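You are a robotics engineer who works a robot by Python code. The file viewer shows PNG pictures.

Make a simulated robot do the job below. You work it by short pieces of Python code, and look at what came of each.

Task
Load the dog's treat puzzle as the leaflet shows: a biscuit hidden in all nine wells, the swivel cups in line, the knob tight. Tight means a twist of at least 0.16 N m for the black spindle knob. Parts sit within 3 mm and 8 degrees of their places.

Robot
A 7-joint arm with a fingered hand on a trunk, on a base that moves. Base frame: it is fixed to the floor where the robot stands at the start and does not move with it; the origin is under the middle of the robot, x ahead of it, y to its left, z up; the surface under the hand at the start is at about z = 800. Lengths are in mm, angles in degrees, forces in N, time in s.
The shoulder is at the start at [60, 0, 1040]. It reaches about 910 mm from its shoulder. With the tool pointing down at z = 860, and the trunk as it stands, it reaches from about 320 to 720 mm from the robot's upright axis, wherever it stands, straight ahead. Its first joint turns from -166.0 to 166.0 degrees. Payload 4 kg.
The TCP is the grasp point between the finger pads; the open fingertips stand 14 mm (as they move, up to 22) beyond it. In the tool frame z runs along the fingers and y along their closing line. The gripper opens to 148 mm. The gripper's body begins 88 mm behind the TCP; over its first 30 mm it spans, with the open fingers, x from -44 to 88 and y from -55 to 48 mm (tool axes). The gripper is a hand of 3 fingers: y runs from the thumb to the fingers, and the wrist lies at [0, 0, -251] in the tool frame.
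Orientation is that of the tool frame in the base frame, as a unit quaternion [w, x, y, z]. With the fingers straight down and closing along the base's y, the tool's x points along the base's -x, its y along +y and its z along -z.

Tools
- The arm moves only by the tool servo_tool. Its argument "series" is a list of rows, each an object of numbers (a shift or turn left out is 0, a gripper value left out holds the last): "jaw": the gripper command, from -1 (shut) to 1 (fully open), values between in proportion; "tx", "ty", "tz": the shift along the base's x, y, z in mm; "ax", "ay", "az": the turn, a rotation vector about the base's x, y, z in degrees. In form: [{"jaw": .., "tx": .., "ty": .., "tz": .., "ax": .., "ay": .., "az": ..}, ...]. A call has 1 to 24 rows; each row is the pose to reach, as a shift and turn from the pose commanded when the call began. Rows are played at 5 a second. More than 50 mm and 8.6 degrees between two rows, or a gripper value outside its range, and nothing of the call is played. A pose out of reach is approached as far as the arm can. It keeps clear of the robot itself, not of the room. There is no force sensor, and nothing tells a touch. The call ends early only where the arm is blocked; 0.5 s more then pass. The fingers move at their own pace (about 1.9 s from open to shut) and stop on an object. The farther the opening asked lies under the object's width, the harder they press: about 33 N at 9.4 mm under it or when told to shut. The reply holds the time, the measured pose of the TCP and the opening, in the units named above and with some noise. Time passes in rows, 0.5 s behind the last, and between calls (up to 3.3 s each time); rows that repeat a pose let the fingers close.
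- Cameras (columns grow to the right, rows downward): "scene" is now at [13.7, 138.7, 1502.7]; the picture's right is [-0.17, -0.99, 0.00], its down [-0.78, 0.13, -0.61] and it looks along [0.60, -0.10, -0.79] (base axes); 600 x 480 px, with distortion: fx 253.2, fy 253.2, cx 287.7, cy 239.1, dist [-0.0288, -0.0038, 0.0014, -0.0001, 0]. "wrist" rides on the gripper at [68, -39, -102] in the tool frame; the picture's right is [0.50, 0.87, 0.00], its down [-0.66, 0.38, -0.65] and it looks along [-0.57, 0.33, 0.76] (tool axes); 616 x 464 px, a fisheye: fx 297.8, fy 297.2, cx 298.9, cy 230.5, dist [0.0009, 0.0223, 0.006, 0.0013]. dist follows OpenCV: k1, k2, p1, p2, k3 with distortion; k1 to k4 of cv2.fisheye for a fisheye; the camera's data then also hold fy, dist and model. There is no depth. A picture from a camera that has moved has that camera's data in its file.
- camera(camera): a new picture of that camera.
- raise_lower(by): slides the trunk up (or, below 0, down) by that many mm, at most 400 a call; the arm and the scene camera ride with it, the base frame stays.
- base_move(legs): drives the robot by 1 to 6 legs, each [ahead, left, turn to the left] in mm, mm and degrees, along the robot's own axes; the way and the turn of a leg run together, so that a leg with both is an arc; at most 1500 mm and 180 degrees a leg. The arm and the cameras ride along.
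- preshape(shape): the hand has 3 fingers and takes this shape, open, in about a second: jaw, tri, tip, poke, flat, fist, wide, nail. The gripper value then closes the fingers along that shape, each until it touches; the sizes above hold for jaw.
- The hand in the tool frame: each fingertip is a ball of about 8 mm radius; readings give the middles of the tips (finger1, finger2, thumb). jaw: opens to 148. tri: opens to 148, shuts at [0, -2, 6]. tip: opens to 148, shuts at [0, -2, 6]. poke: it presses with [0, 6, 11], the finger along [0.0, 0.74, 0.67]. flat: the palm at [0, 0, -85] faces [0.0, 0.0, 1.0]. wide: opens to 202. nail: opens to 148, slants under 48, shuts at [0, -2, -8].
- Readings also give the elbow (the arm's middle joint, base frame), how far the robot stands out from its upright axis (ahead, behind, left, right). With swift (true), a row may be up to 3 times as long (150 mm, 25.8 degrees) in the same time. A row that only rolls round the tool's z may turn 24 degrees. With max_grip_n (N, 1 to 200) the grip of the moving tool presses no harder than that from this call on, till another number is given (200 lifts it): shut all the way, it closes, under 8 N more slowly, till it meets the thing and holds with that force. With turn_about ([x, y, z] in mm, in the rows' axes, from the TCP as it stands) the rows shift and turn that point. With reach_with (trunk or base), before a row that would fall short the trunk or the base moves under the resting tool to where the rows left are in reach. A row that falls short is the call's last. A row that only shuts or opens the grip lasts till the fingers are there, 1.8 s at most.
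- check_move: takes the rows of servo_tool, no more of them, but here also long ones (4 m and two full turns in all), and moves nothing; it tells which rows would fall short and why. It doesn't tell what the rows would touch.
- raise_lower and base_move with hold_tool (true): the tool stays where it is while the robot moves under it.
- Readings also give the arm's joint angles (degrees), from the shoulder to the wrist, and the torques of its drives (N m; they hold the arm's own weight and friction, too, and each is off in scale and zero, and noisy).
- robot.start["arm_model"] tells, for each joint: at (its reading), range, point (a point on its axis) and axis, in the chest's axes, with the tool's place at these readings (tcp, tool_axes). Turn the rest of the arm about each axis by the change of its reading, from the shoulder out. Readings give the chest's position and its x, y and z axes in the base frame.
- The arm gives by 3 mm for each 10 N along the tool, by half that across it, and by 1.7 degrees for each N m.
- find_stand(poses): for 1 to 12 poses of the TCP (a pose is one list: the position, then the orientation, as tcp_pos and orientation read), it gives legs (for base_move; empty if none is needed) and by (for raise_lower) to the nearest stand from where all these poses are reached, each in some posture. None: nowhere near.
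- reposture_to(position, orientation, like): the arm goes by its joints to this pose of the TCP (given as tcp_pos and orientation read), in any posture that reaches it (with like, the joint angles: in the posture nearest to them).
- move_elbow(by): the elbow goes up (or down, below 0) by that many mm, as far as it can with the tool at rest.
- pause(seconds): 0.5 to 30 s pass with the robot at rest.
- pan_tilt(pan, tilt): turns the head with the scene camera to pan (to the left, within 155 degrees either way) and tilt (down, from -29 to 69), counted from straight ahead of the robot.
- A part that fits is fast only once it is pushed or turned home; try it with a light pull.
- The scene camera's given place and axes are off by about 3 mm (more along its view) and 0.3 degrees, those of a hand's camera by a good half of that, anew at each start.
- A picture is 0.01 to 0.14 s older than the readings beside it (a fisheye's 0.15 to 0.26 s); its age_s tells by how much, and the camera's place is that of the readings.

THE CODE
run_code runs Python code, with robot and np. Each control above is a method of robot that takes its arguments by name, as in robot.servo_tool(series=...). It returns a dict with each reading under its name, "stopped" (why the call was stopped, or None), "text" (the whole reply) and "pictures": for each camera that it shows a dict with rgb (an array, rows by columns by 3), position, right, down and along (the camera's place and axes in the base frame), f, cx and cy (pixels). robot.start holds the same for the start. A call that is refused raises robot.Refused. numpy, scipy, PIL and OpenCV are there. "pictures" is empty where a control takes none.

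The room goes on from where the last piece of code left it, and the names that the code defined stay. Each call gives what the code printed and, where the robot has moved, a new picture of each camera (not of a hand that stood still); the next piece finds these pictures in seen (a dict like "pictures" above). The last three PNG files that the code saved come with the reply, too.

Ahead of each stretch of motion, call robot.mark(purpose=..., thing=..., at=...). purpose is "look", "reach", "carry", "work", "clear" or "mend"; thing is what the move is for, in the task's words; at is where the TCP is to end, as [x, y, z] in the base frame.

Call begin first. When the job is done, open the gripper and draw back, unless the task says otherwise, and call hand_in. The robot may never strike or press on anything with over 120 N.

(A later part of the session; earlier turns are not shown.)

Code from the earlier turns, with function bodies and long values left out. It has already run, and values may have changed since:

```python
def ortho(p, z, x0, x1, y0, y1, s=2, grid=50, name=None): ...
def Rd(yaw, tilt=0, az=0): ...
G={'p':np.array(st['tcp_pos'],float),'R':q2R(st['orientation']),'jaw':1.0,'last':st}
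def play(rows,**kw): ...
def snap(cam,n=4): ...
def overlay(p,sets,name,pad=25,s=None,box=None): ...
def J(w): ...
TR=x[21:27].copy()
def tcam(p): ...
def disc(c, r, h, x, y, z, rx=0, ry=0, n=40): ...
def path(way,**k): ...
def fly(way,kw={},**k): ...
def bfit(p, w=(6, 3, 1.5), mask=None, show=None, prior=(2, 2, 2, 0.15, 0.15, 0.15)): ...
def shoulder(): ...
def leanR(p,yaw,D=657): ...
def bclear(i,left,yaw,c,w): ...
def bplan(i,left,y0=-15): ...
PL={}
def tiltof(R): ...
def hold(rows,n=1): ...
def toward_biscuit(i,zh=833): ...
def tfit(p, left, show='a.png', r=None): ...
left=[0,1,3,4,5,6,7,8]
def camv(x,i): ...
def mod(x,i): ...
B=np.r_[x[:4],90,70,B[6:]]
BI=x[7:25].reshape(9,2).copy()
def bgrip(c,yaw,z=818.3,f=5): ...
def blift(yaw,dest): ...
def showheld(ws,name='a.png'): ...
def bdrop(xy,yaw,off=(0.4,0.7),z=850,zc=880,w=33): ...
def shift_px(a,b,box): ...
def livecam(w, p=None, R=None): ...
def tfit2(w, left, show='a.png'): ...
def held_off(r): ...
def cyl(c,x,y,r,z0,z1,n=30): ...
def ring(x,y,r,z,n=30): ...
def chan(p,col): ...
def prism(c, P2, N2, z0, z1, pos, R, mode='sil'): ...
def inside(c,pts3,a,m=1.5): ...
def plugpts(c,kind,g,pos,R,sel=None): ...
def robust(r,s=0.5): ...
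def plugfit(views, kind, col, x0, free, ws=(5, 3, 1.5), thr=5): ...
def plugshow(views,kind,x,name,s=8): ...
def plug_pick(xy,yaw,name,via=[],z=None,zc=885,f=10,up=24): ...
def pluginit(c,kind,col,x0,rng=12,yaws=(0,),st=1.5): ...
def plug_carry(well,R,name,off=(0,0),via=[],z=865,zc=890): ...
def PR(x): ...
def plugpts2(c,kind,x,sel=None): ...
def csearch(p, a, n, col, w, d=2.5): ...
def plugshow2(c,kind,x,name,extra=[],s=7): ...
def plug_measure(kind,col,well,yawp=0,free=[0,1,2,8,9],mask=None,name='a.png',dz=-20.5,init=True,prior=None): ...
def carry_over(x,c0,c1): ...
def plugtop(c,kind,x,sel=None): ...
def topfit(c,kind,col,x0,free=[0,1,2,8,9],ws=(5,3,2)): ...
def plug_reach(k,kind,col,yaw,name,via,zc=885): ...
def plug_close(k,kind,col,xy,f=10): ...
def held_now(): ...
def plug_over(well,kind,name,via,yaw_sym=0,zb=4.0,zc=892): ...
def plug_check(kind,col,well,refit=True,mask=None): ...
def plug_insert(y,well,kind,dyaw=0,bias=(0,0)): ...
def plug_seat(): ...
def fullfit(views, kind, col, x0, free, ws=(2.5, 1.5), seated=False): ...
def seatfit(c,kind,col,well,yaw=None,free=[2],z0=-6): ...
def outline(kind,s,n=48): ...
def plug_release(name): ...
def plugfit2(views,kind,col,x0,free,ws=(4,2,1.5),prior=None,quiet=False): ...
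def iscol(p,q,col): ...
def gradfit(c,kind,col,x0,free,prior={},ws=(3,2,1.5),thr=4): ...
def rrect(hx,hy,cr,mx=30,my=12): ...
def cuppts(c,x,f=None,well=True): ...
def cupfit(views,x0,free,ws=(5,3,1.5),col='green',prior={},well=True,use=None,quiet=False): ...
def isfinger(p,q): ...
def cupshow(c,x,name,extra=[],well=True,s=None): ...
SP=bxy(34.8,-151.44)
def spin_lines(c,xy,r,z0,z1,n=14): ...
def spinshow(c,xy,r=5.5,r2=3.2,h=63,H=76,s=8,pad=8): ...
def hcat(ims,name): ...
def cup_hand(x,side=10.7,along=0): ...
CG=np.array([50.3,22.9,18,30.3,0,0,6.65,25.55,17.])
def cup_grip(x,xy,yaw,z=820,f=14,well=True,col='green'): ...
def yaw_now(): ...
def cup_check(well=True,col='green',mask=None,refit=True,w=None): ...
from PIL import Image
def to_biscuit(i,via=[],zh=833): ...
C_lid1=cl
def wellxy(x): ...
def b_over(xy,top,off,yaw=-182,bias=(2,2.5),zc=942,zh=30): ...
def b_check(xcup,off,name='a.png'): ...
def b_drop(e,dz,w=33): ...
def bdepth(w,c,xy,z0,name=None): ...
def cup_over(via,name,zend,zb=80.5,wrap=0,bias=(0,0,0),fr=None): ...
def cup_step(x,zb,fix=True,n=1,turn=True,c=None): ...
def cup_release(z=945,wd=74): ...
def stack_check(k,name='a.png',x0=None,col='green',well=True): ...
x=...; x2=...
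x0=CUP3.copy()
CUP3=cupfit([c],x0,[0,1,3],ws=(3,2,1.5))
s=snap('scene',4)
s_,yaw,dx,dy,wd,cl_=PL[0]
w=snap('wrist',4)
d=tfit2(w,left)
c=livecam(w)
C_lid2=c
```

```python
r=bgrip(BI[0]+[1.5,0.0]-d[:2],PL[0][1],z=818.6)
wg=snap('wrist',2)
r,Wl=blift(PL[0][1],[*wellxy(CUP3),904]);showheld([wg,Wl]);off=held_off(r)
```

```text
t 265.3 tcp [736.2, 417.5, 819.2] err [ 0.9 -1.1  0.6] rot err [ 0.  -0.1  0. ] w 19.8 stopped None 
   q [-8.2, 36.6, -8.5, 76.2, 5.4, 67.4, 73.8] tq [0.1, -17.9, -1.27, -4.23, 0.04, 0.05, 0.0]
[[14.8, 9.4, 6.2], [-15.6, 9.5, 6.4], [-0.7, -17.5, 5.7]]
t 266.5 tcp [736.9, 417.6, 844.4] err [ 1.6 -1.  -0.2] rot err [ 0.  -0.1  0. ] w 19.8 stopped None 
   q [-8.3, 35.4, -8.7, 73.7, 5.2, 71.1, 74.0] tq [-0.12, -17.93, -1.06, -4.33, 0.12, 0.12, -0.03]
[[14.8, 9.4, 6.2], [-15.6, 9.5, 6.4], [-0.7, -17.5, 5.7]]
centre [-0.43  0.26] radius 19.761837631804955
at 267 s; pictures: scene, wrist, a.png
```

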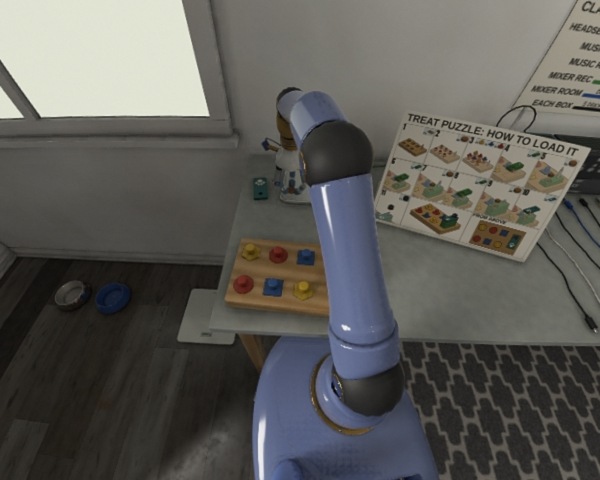

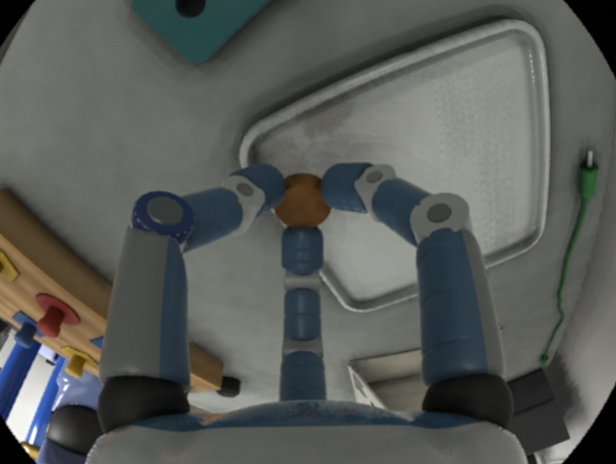

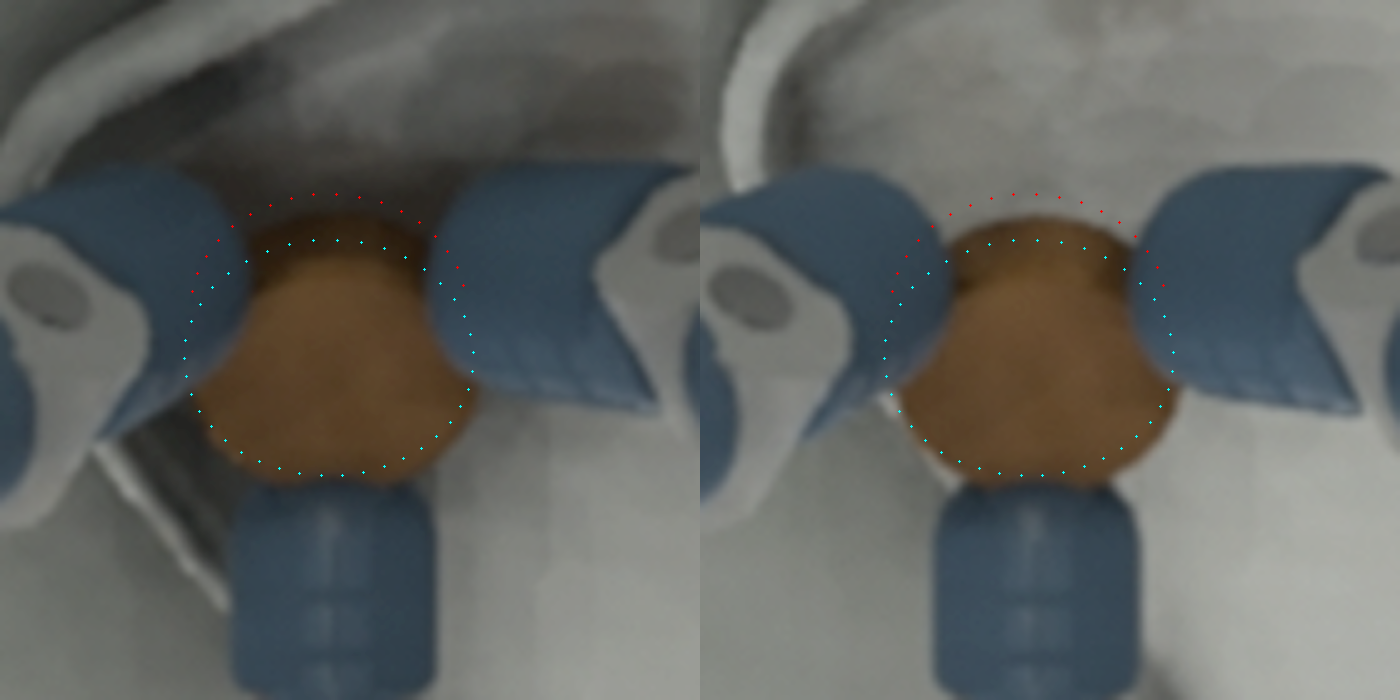

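```python
left.remove(0);off=(-0.3,0.9)
r=b_over(wellxy(CUP3),888.0,off,yaw=-168,bias=(1.7,3.0),zc=942,zh=27)
e,d,x=b_check(CUP3,off)
```

```text
t 269.6 tcp [466.9, 202.5, 915.6] err [ 0.3 -0.7  0.6] rot err [-0.1 -0.   0. ] w 19.8 stopped None 
   q [-10.6, -27.2, -12.5, 133.8, -6.0, 73.0, 108.8] tq [-0.38, -1.15, 0.32, -4.48, 0.06, 0.04, 0.01]
board fit n 67 med 0.18 shift [0.54 4.91 0.67] turn [ 0.14 -0.07 -0.28]
hand off [ 0.64  1.37 -0.23] cup [ 0.1  -0.15] 1.4396721151875589 60
biscuit - well [-0.97 -1.69] tcp over top 26.75531400379532
at 270 s; pictures: scene, wrist, a.png
```

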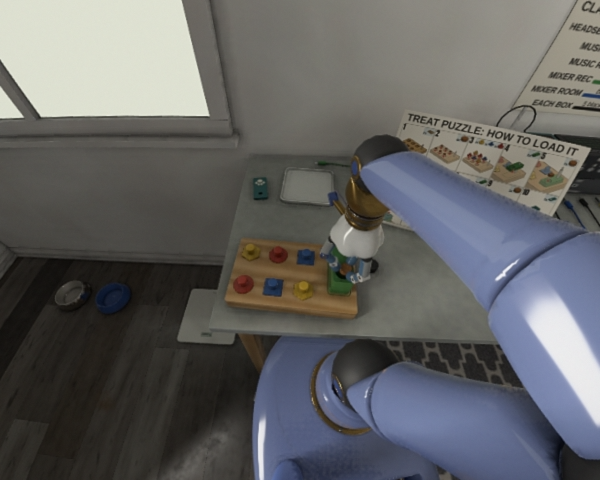

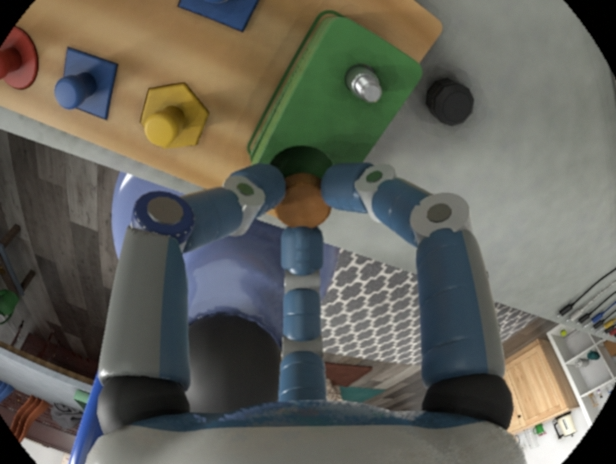

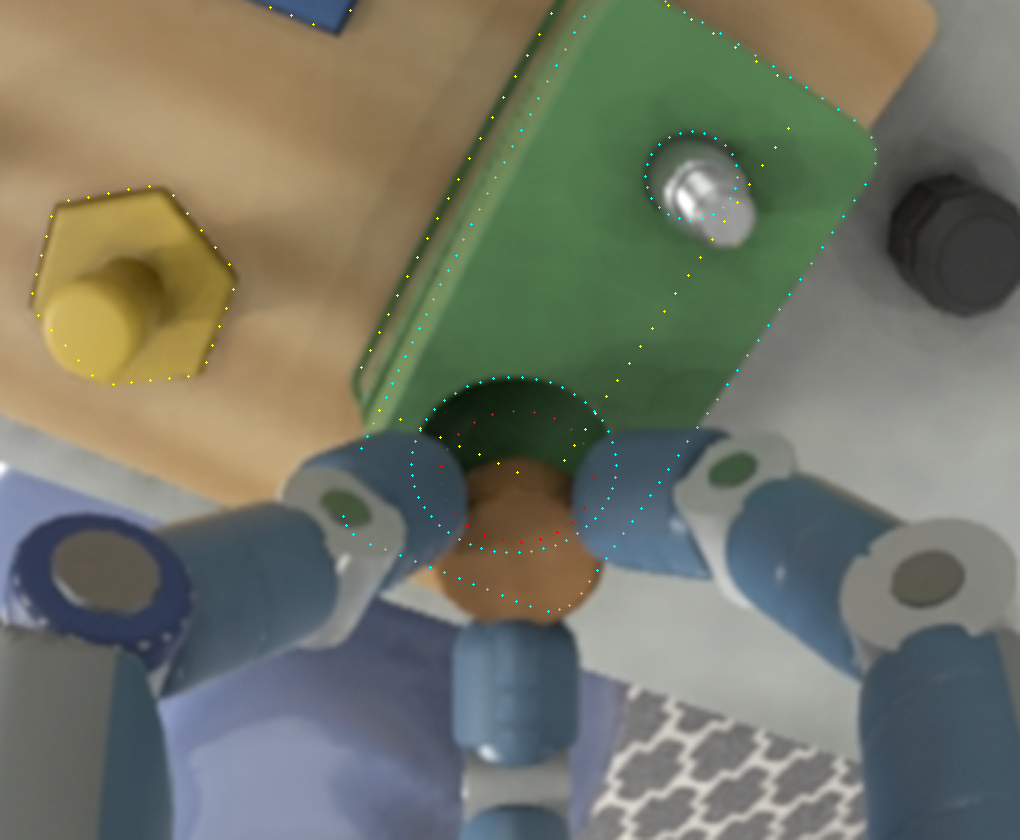

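```python
W_k4=snap('wrist',4);C_k4=bfit(W_k4,w=(8,4,1.5))
w=b_drop(e*0.8,-10.6)
c=bfit(w,w=(8,4,1.5));print(bdepth(w,c,wellxy(CUP3),883,None))
xl=np.r_[712.6,517,800.5,206.4,CG];xl[6]=8
xl=cupfit([C_lid1,C_lid2],xl,[0,1,3,6],ws=(8,5,3,1.5),col='teal',well=False)
xl=cupfit([C_lid1,C_lid2],xl,[0,1,3,4,5,6,7,10],ws=(2,1.5),col='teal',well=False)
cupshow(C_lid1,xl,'b.png',well=False,s=5);
```

```text
board fit n 68 med 0.18 shift [0.6  4.96 0.71] turn [ 0.12 -0.05 -0.28]
t 271.5 tcp [467.0, 204.6, 903.2] err [-0.4  0.  -1.2] rot err [-0.1 -0.   0. ] w 31.6 stopped None 
   q [-10.5, -26.5, -12.6, 135.3, -6.0, 70.8, 108.7] tq [-0.16, -1.14, 0.39, -4.44, 0.08, 0.02, -0.03]
board fit n 66 med 0.18 shift [1.15 3.56 0.14] turn [ 0.15 -0.07 -0.14]
(array([463.85, 201.22, 878.58]), np.int64(36))
[715.31 516.41 800.5  205.58  50.3   22.9    9.59  30.3    0.     0.     6.65  25.55  17.  ] [[81, 24, 0], [21, 12, 0]] rms 1.07 sd [0.07 0.06 0.09 0.07]
[715.21 516.   800.5  205.71  49.89  22.65  10.02  30.56   0.     0.     6.4   25.55  17.  ] [[82, 24, 0], [18, 8, 0]] rms 0.73 sd [0.13 0.07 0.08 0.08 0.08 0.13 0.12 0.06]
at 272 s; pictures: scene, wrist, a.png, b.png
```

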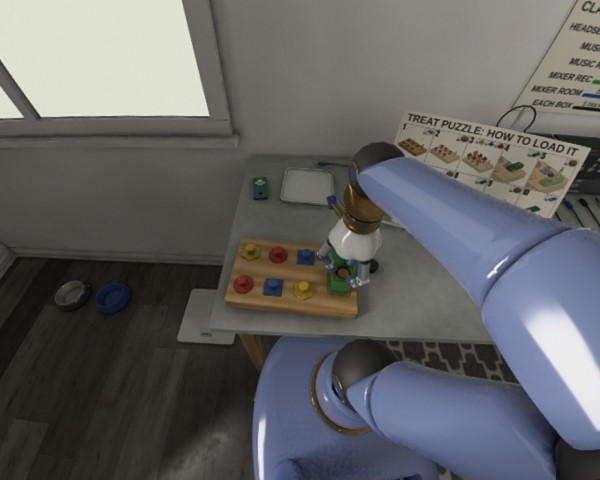

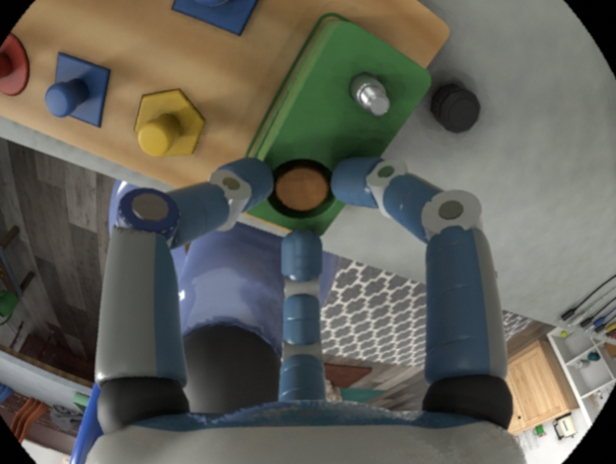

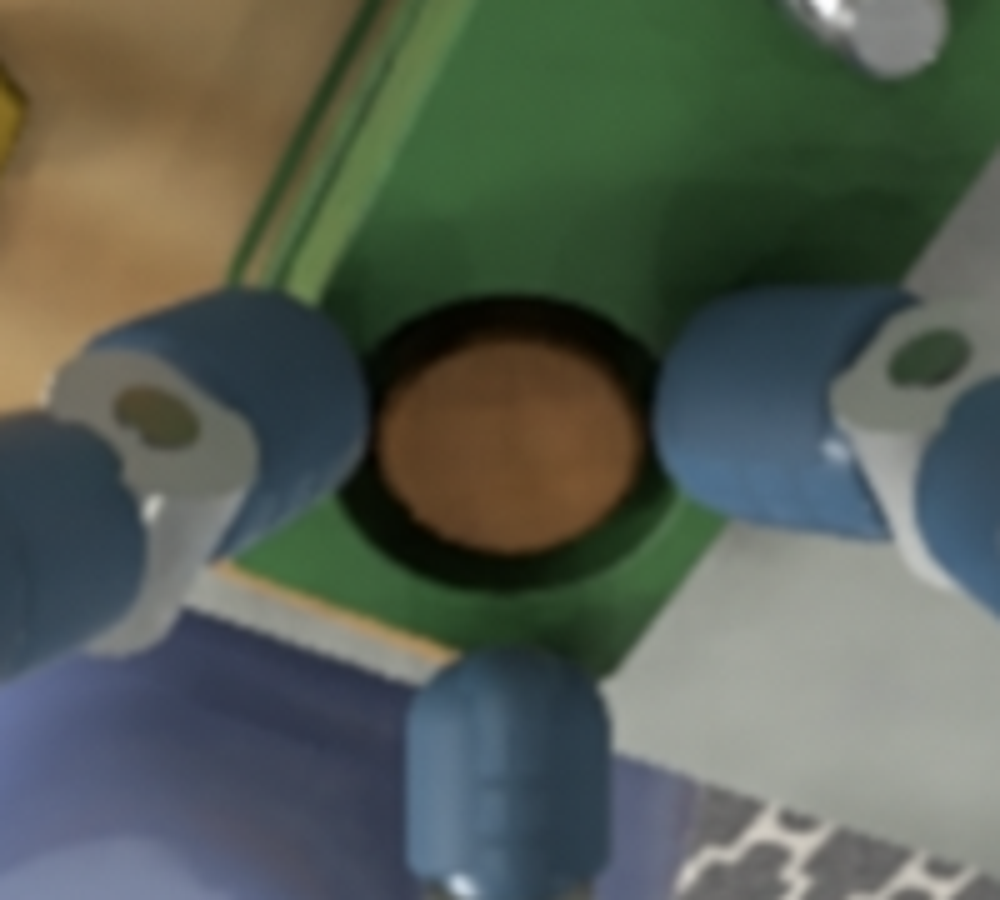

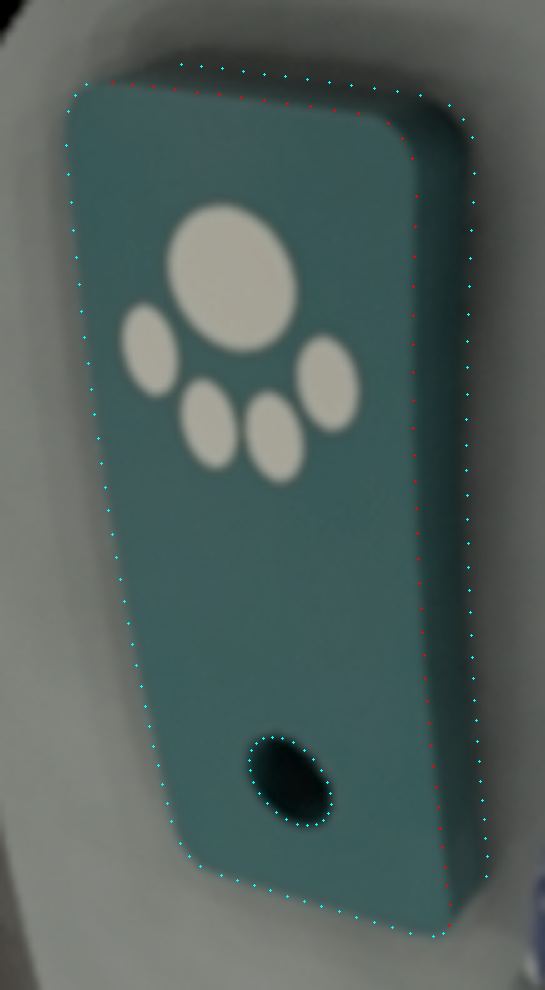

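```python
LG=np.r_[50.1,22.8,10,30.4,0,0,6.5,25.55,17]
def lid_hand(x,side=10.5,along=0):
    a=np.radians(x[3]);d=np.array([np.cos(a),np.sin(a)]);yaw=(x[3]+180)%360-180;R=Rd(yaw)
    return x[:2]-d*(x[7]-along)+side*R.apply([0,1,0])[:2],yaw
xl=np.r_[xl[:2]-[2.3,2.3],800.5,xl[3],LG]
xy,yaw=lid_hand(xl);print(xy,yaw)
robot.mark(purpose='reach',thing='lid',at=[*xy,815])
p=G['p'].copy();R=Rd(yaw);d=(xy-p[:2])/np.linalg.norm(xy-p[:2])
r=play(hold(path([(np.r_[p[:2],942],G['R'],J(40)),(np.r_[p[:2]+d*130,942],Rd(yaw-8),J(70)),(np.r_[xy-d*20,876],R,J(76)),(np.r_[xy,848],R,J(76))],rad=20),2))
w=snap('wrist',4);c=livecam(w);x=cupfit([c],xl,[0,1,2,3],ws=(10,6,3,1.5),col='teal',well=False);cupshow(c,x,'a.png',well=False);print(lid_hand(x))
```

```text
[744.85 517.43] -154.2891927970993
t 274.8 tcp [746.7, 517.3, 848.0] err [ 1.8 -0.1  0. ] rot err [ 0.1 -0.1 -0.2] w 74.0 stopped None 
   q [-13.2, 50.6, -7.6, 45.7, 6.0, 84.0, 101.7] tq [-0.09, -22.26, -0.96, -4.25, 0.12, -0.06, -0.03]
[712.34 514.06 799.55 205.53  50.1   22.8   10.    30.4    0.     0.     6.5   25.55  17.  ] [[93, 24, 0]] rms 0.83 sd [0.06 0.07 0.12 0.07]
(array([744.3 , 517.68]), np.float64(-154.47133622438116))
at 275 s; pictures: scene, wrist, a.png
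```

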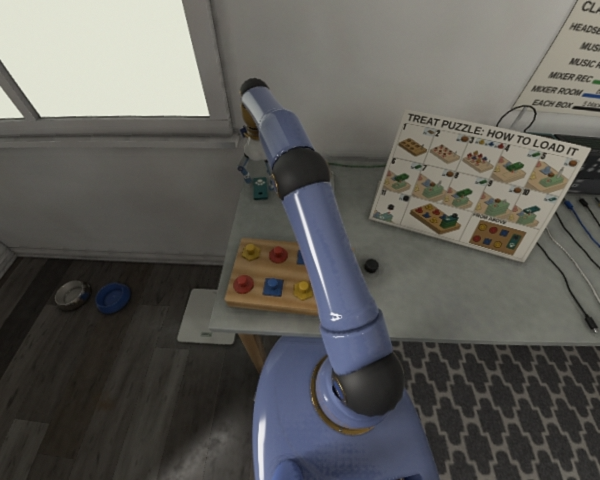

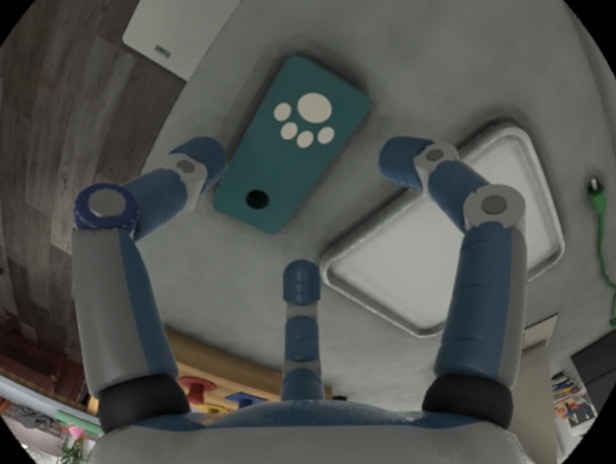

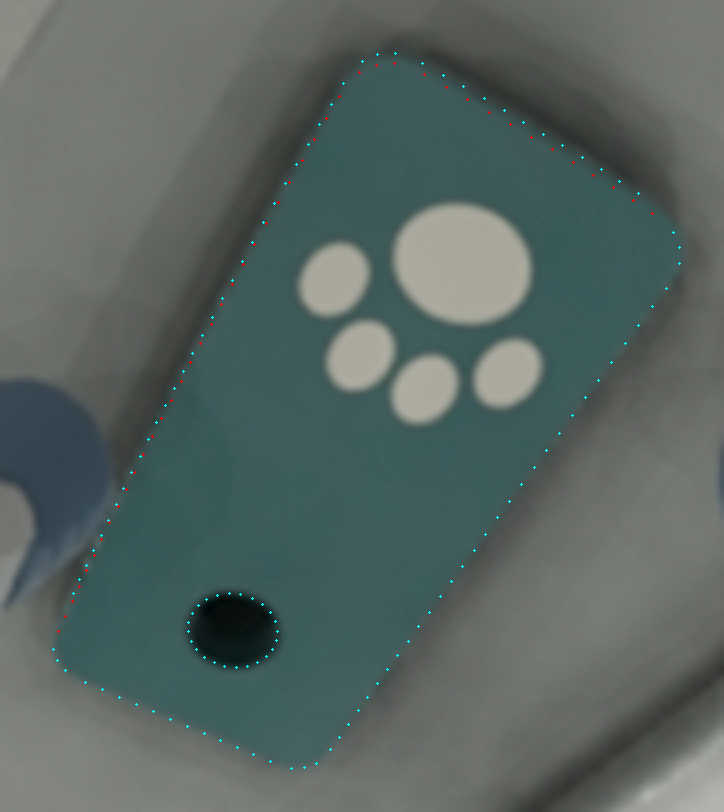

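```python
xy,yaw=lid_hand(x,side=10.2,along=1.0)
y=cup_grip(x,xy,yaw,z=813.9,f=5,well=False,col='teal')
```

```text
t 277.3 tcp [743.1, 514.1, 814.1] err [-0.2 -3.4  0.2] rot err [ 0.1 -0.1  0. ] w 58.7 stopped None 
   q [-13.7, 50.5, -7.7, 51.8, 6.1, 78.0, 101.5] tq [-0.47, -20.59, -0.67, -4.07, 0.2, 0.08, -0.04]
[[29.9, 18.8, 4.9], [-31.3, 19.4, 5.0], [-0.1, -38.0, 6.0]]
[713.36 511.63 799.06 205.26  50.1   22.8   10.    30.4    0.     0.     6.5   25.55  17.  ] [[67, 24, 0]] rms 0.96 sd [0.05 0.07 0.08 0.08]
[713.38 511.7  799.11 205.26  50.1   22.8   10.    30.4    0.14  -0.28   6.5   25.55  17.  ] [[71, 24, 0]] rms 0.95 sd [0.05 0.08 0.08 0.08 0.32 0.19]
at 277 s; pictures: scene, wrist, a.png
```

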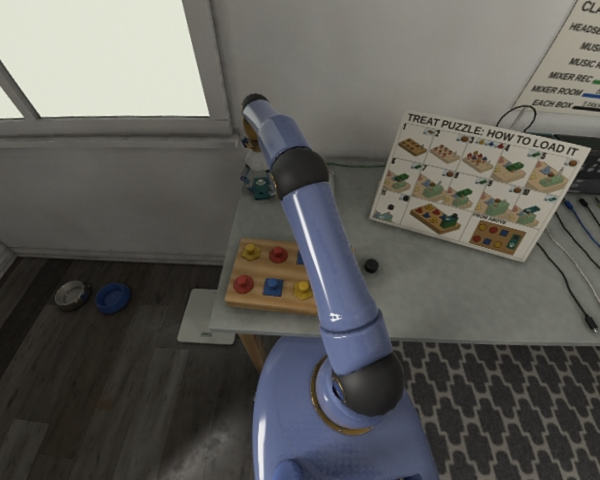

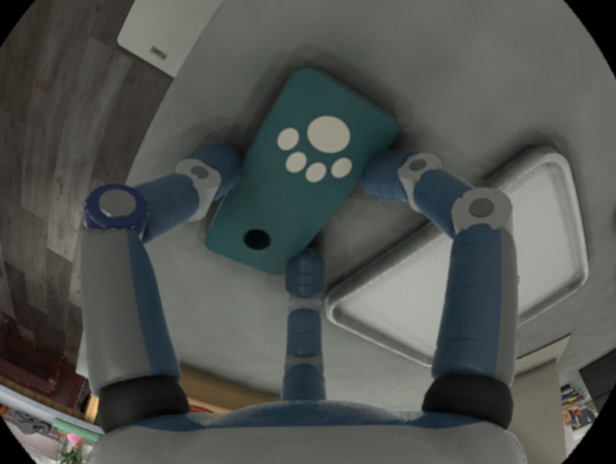

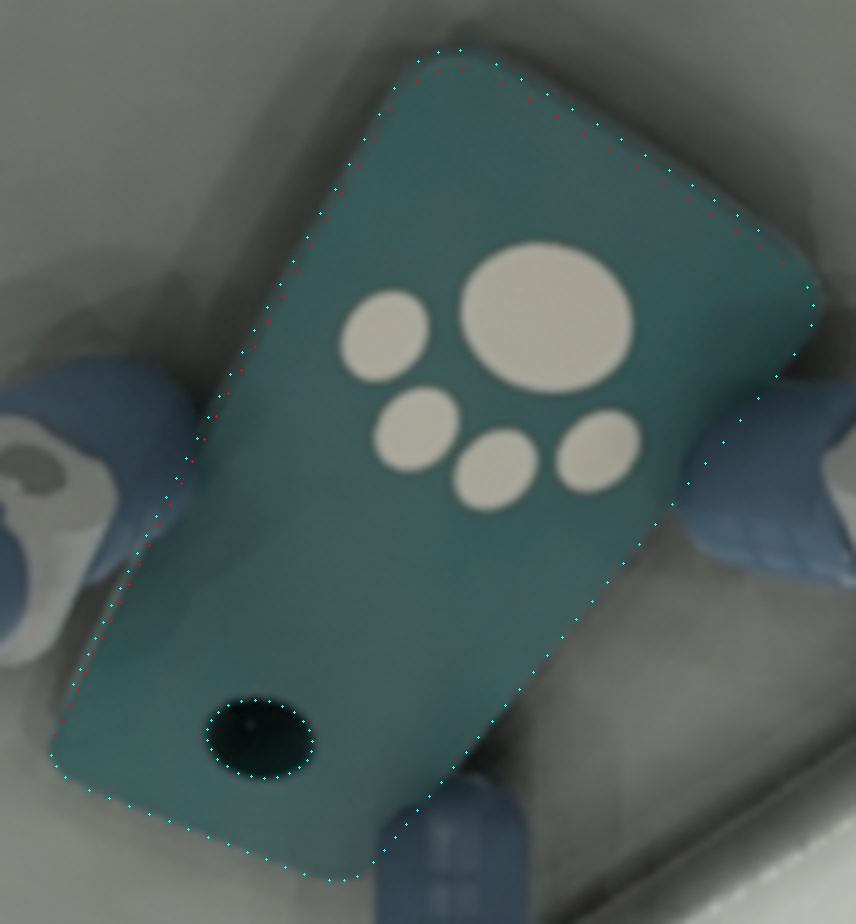

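```python
robot.mark(purpose='carry',thing='lid',at=[490,223,903])
p=G['p'].copy();R=G['R']
r=play(hold([(p+[0,0,h],R,-1) for h in(2,6,12,18)],1));print(r['fingertips'])
w=snap('wrist',4);c=livecam(w);x=held_now();print(x[:4],x[8:10])
y=cupfit([c],x,[0,1,2,3,8,9],ws=(6,3,1.5),well=False,col='teal');cupshow(c,y,'a.png',well=False);
```

```text
t 278.4 tcp [745.1, 517.0, 833.4] err [ 1.8 -0.5  1.5] rot err [ 0.3 -0.2  0. ] w 58.9 stopped None 
   q [-13.6, 50.3, -7.8, 49.0, 6.1, 80.8, 101.6] tq [0.02, -21.08, -1.08, -4.53, 0.08, 0.09, -0.03]
[[29.9, 18.8, 4.9], [-31.3, 19.4, 5.0], [0.1, -38.9, 5.2]]
[ 713.38  511.7   817.11 -154.74] [ 0.14 -0.28]
[ 713.38  512.41  816.84 -154.24   50.1    22.8    10.     30.4    -0.37   -0.62    6.5    25.55   17.  ] [[54, 24, 0]] rms 0.97 sd [0.08 0.09 0.11 0.17 0.3  0.29]
at 278 s; pictures: scene, wrist, a.png
```

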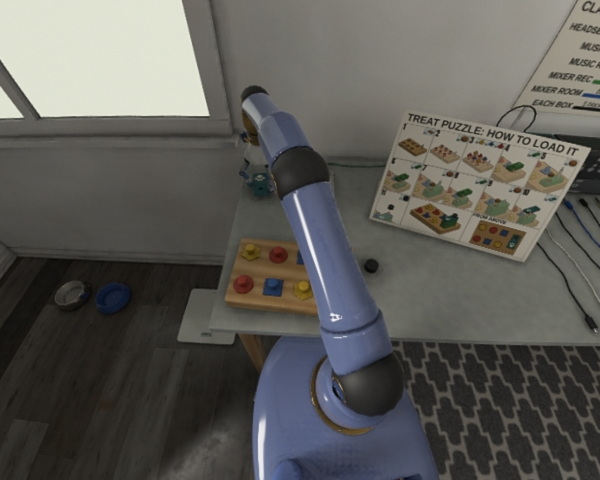

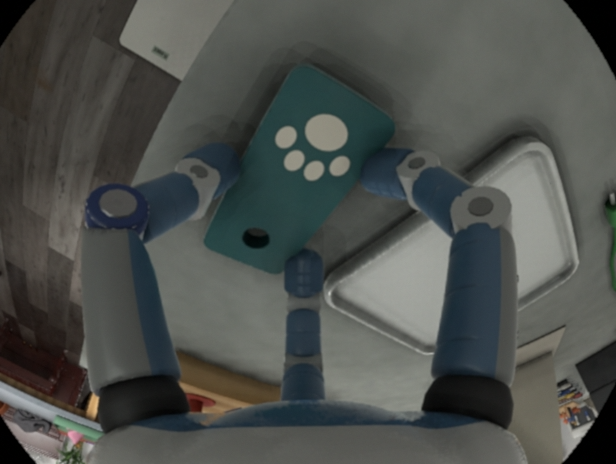

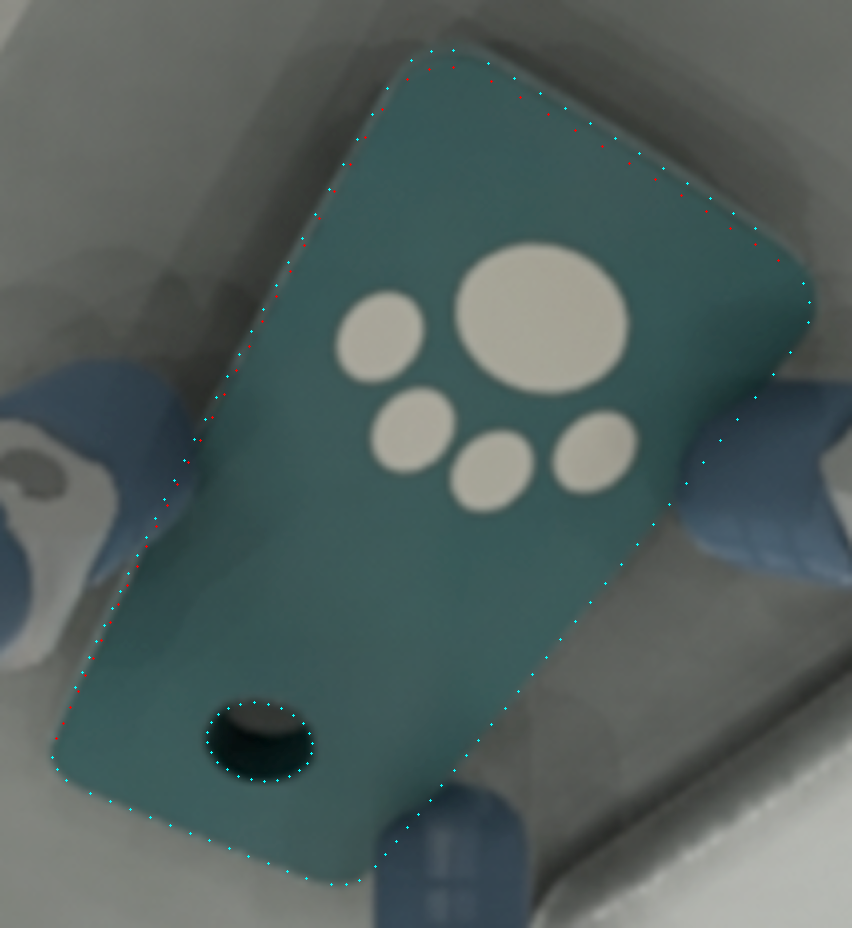

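```python
G['held']=(y,c)
p=G['p'].copy()
r=cup_over([np.r_[730,503,866],np.r_[650,410,918],np.r_[565,305,948]],'lid',903,zb=82,bias=(-0.4,0,0.5),fr=[0.05,.42,.78])
x,c=cup_check(well=False,col='teal')
```

```text
yaw -154.47133622438116 -> 13.43125676701112
t 285.1 tcp [491.6, 221.4, 930.0] err [-0.4  0.1 -1. ] rot err [0.2 0.3 0. ] w 58.9 stopped None 
   q [2.0, -21.0, -3.1, 127.5, -0.9, 73.7, -78.4] tq [-0.23, -2.53, -0.11, -4.58, 0.04, 0.11, 0.03]
board fit n 93 med 0.25 shift [ 1.01 -0.44 -0.25] turn [-0.11 -0.04 -0.06]
carried [ 0.92 -0.4 ] 81.5 yaw -0.1 [0.63 0.74] hand off [ 0.83 -0.47  0.17]
refit   [ 0.35 -0.71] 82.1 yaw -0.2 [0.35 0.18] 59
at 285 s; pictures: scene, wrist, a.png
```

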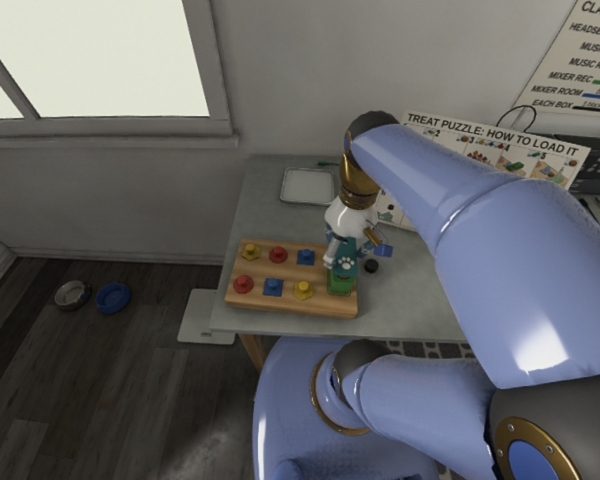

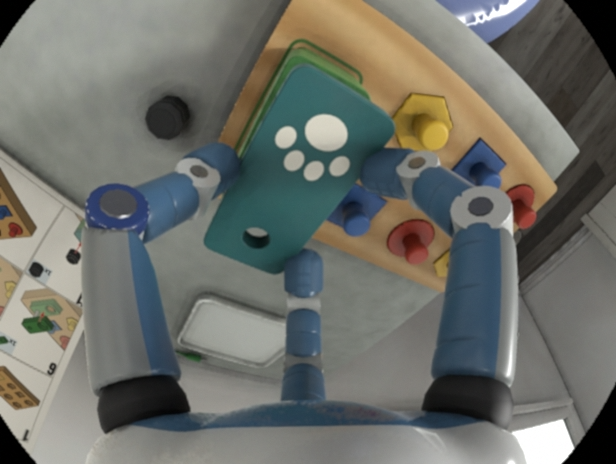

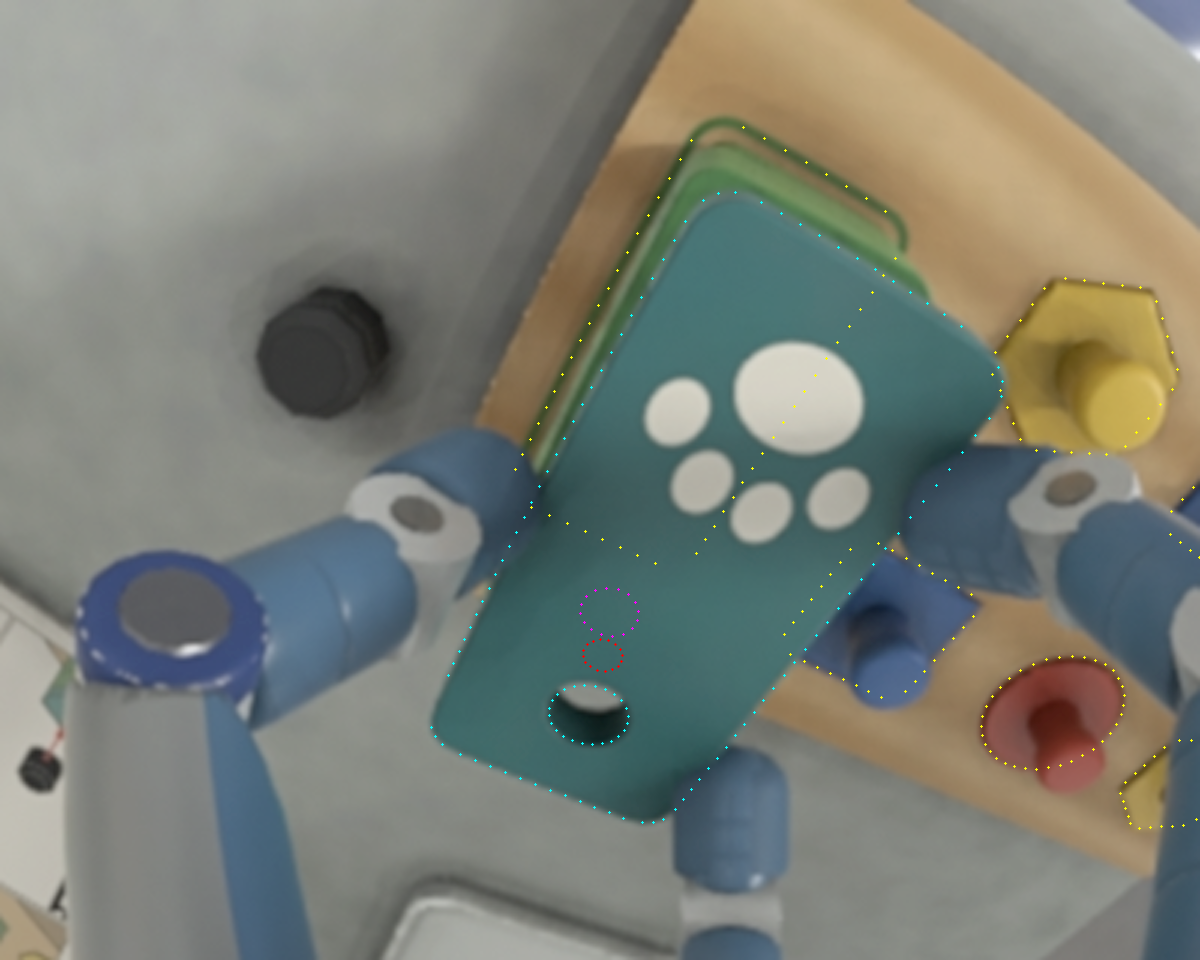

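```python
W_k5=(snap('wrist',4),c)
x2=x.copy();x2[:2]=SP+(x[:2]-SP)*0.7
r=cup_step(x2,67.5,c=c,turn=False)
w=snap('wrist',4);x,c=cup_check(well=False,col='teal',w=w)
overlay(c,[(cuppts(c,x,well=False)[0],(0,255,255)),(ring(*SP,3.8,B[2]+78,16),(255,0,0))],'b.png',box=(225,205,295,270),s=14);
```

```text
t 286.2 tcp [492.2, 221.0, 915.5] err [ 0.4 -0.8 -0.9] rot err [ 0.2  0.3 -0.1] w 58.9 stopped None 
   q [1.9, -20.5, -3.2, 129.7, -0.9, 71.0, -78.3] tq [-0.07, -3.38, -0.19, -4.38, 0.04, 0.0, 0.0]
board fit n 95 med 0.33 shift [ 0.24 -0.85  1.13] turn [-0.16 -0.02  0.02]
carried [ 0.13 -0.61] 68.7 yaw -0.2 [0.29 0.2 ] hand off [ 0.91 -0.78  1.42]
refit   [-0.1  -0.69] 68.9 yaw -0.0 [0.55 0.45] 69
at 286 s; pictures: scene, wrist, a.png, b.png
```

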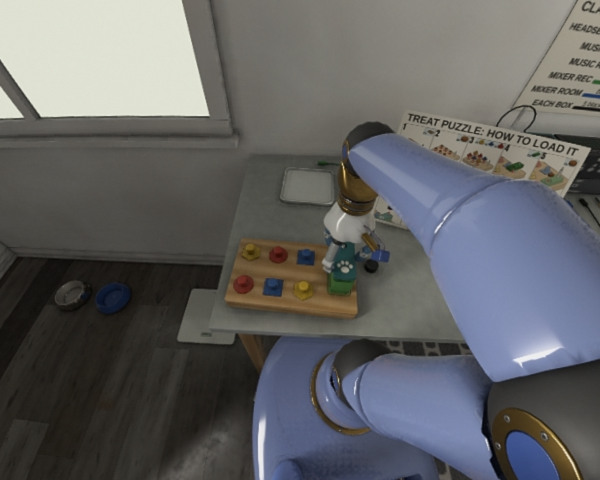

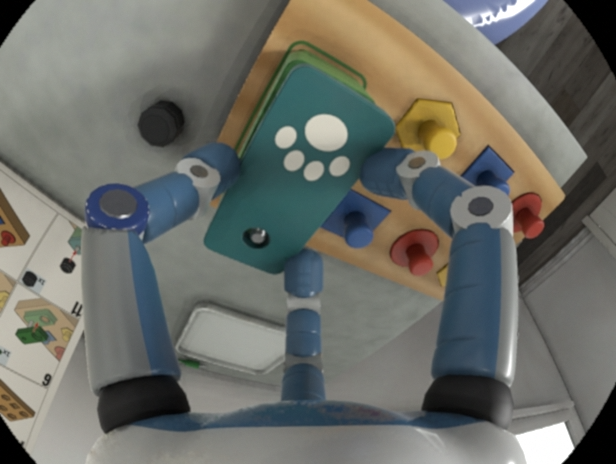

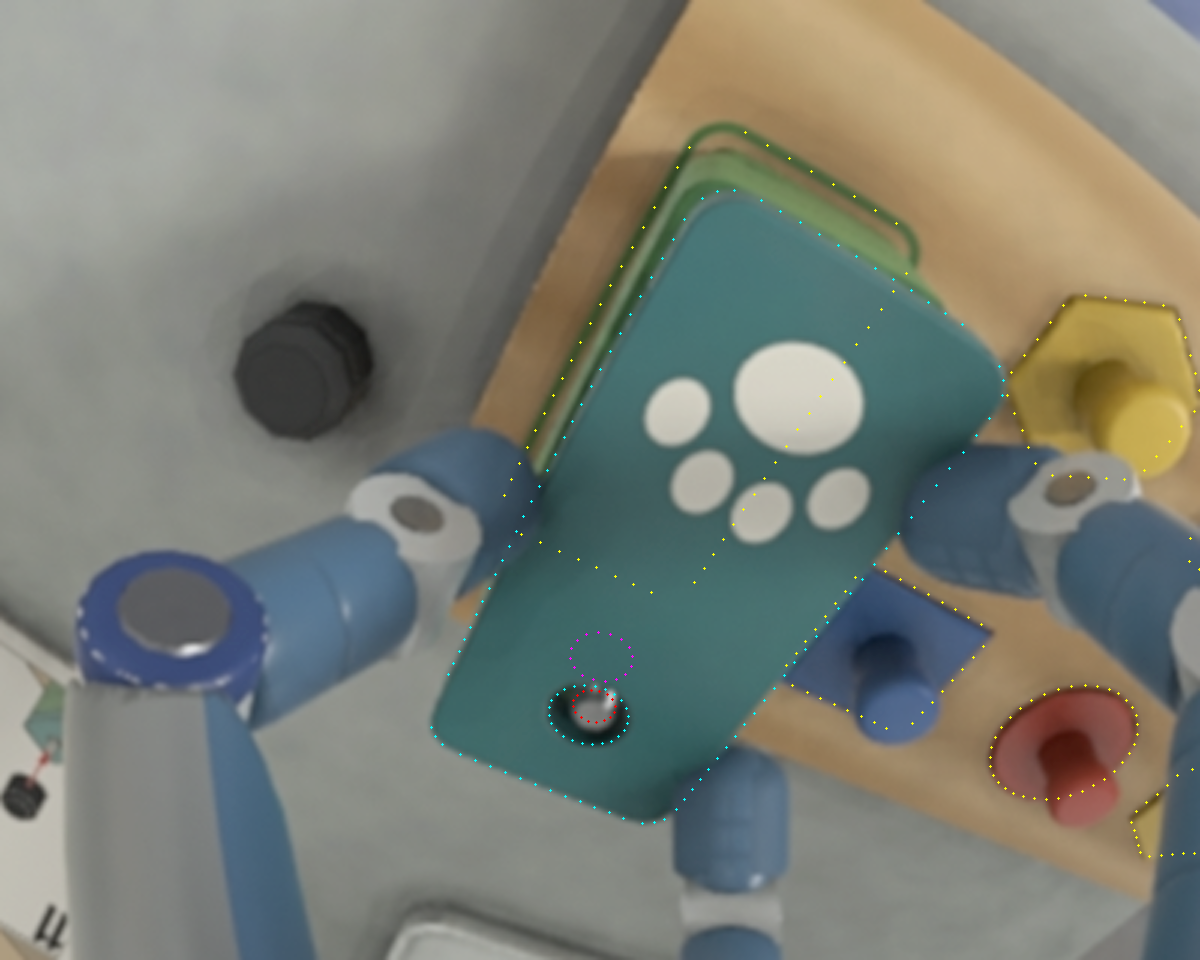

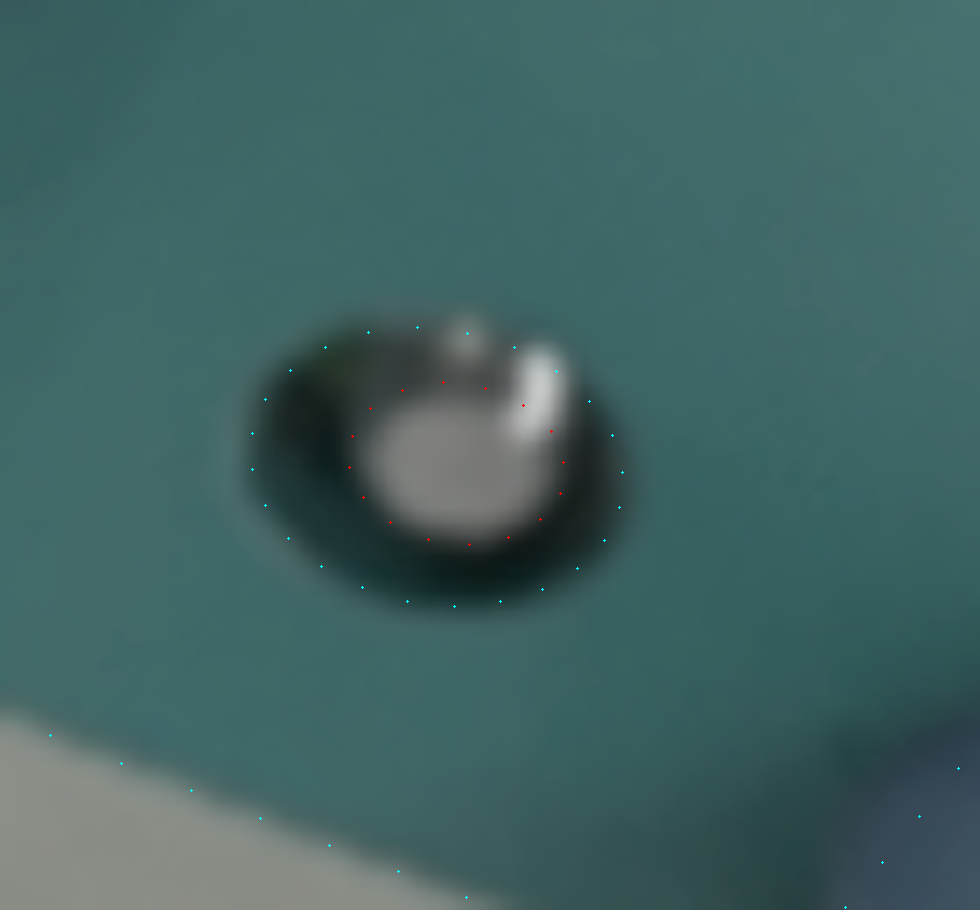

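```python
x2=x.copy();x2[:2]=SP+(x[:2]-SP)*0.8
r=cup_step(x2,55.0,c=c,turn=False);print(r['fingertips'])
w=snap('wrist',4);x,c=cup_check(well=False,col='teal',w=w)
overlay(c,[(cuppts(c,x,well=False)[0],(0,255,255)),(ring(*SP,3.8,B[2]+78,16),(255,0,0))],'b.png',box=(225,205,295,290),s=12);
```

```text
t 287.5 tcp [491.7, 222.6, 904.3] err [-0.2  0.3  1.8] rot err [0.2 0.3 0. ] w 58.1 stopped None 
   q [1.8, -19.7, -3.2, 131.5, -1.0, 68.3, -78.2] tq [-0.03, -3.47, -0.12, -4.03, 0.1, 0.12, 0.01]
[[28.7, 19.6, 4.9], [-30.2, 20.0, 5.3], [-0.1, -38.6, 6.6]]
board fit n 94 med 0.24 shift [ 1.1  -0.67  1.06] turn [-0.25 -0.07 -0.06]
carried [0.55 0.28] 54.7 yaw -0.1 [0.42 0.43] hand off [ 1.39 -0.05  1.19]
refit   [-0.11  0.45] 56.2 yaw 1.8 [0.85 3.51] 69
at 288 s; pictures: scene, wrist, a.png, b.png
```

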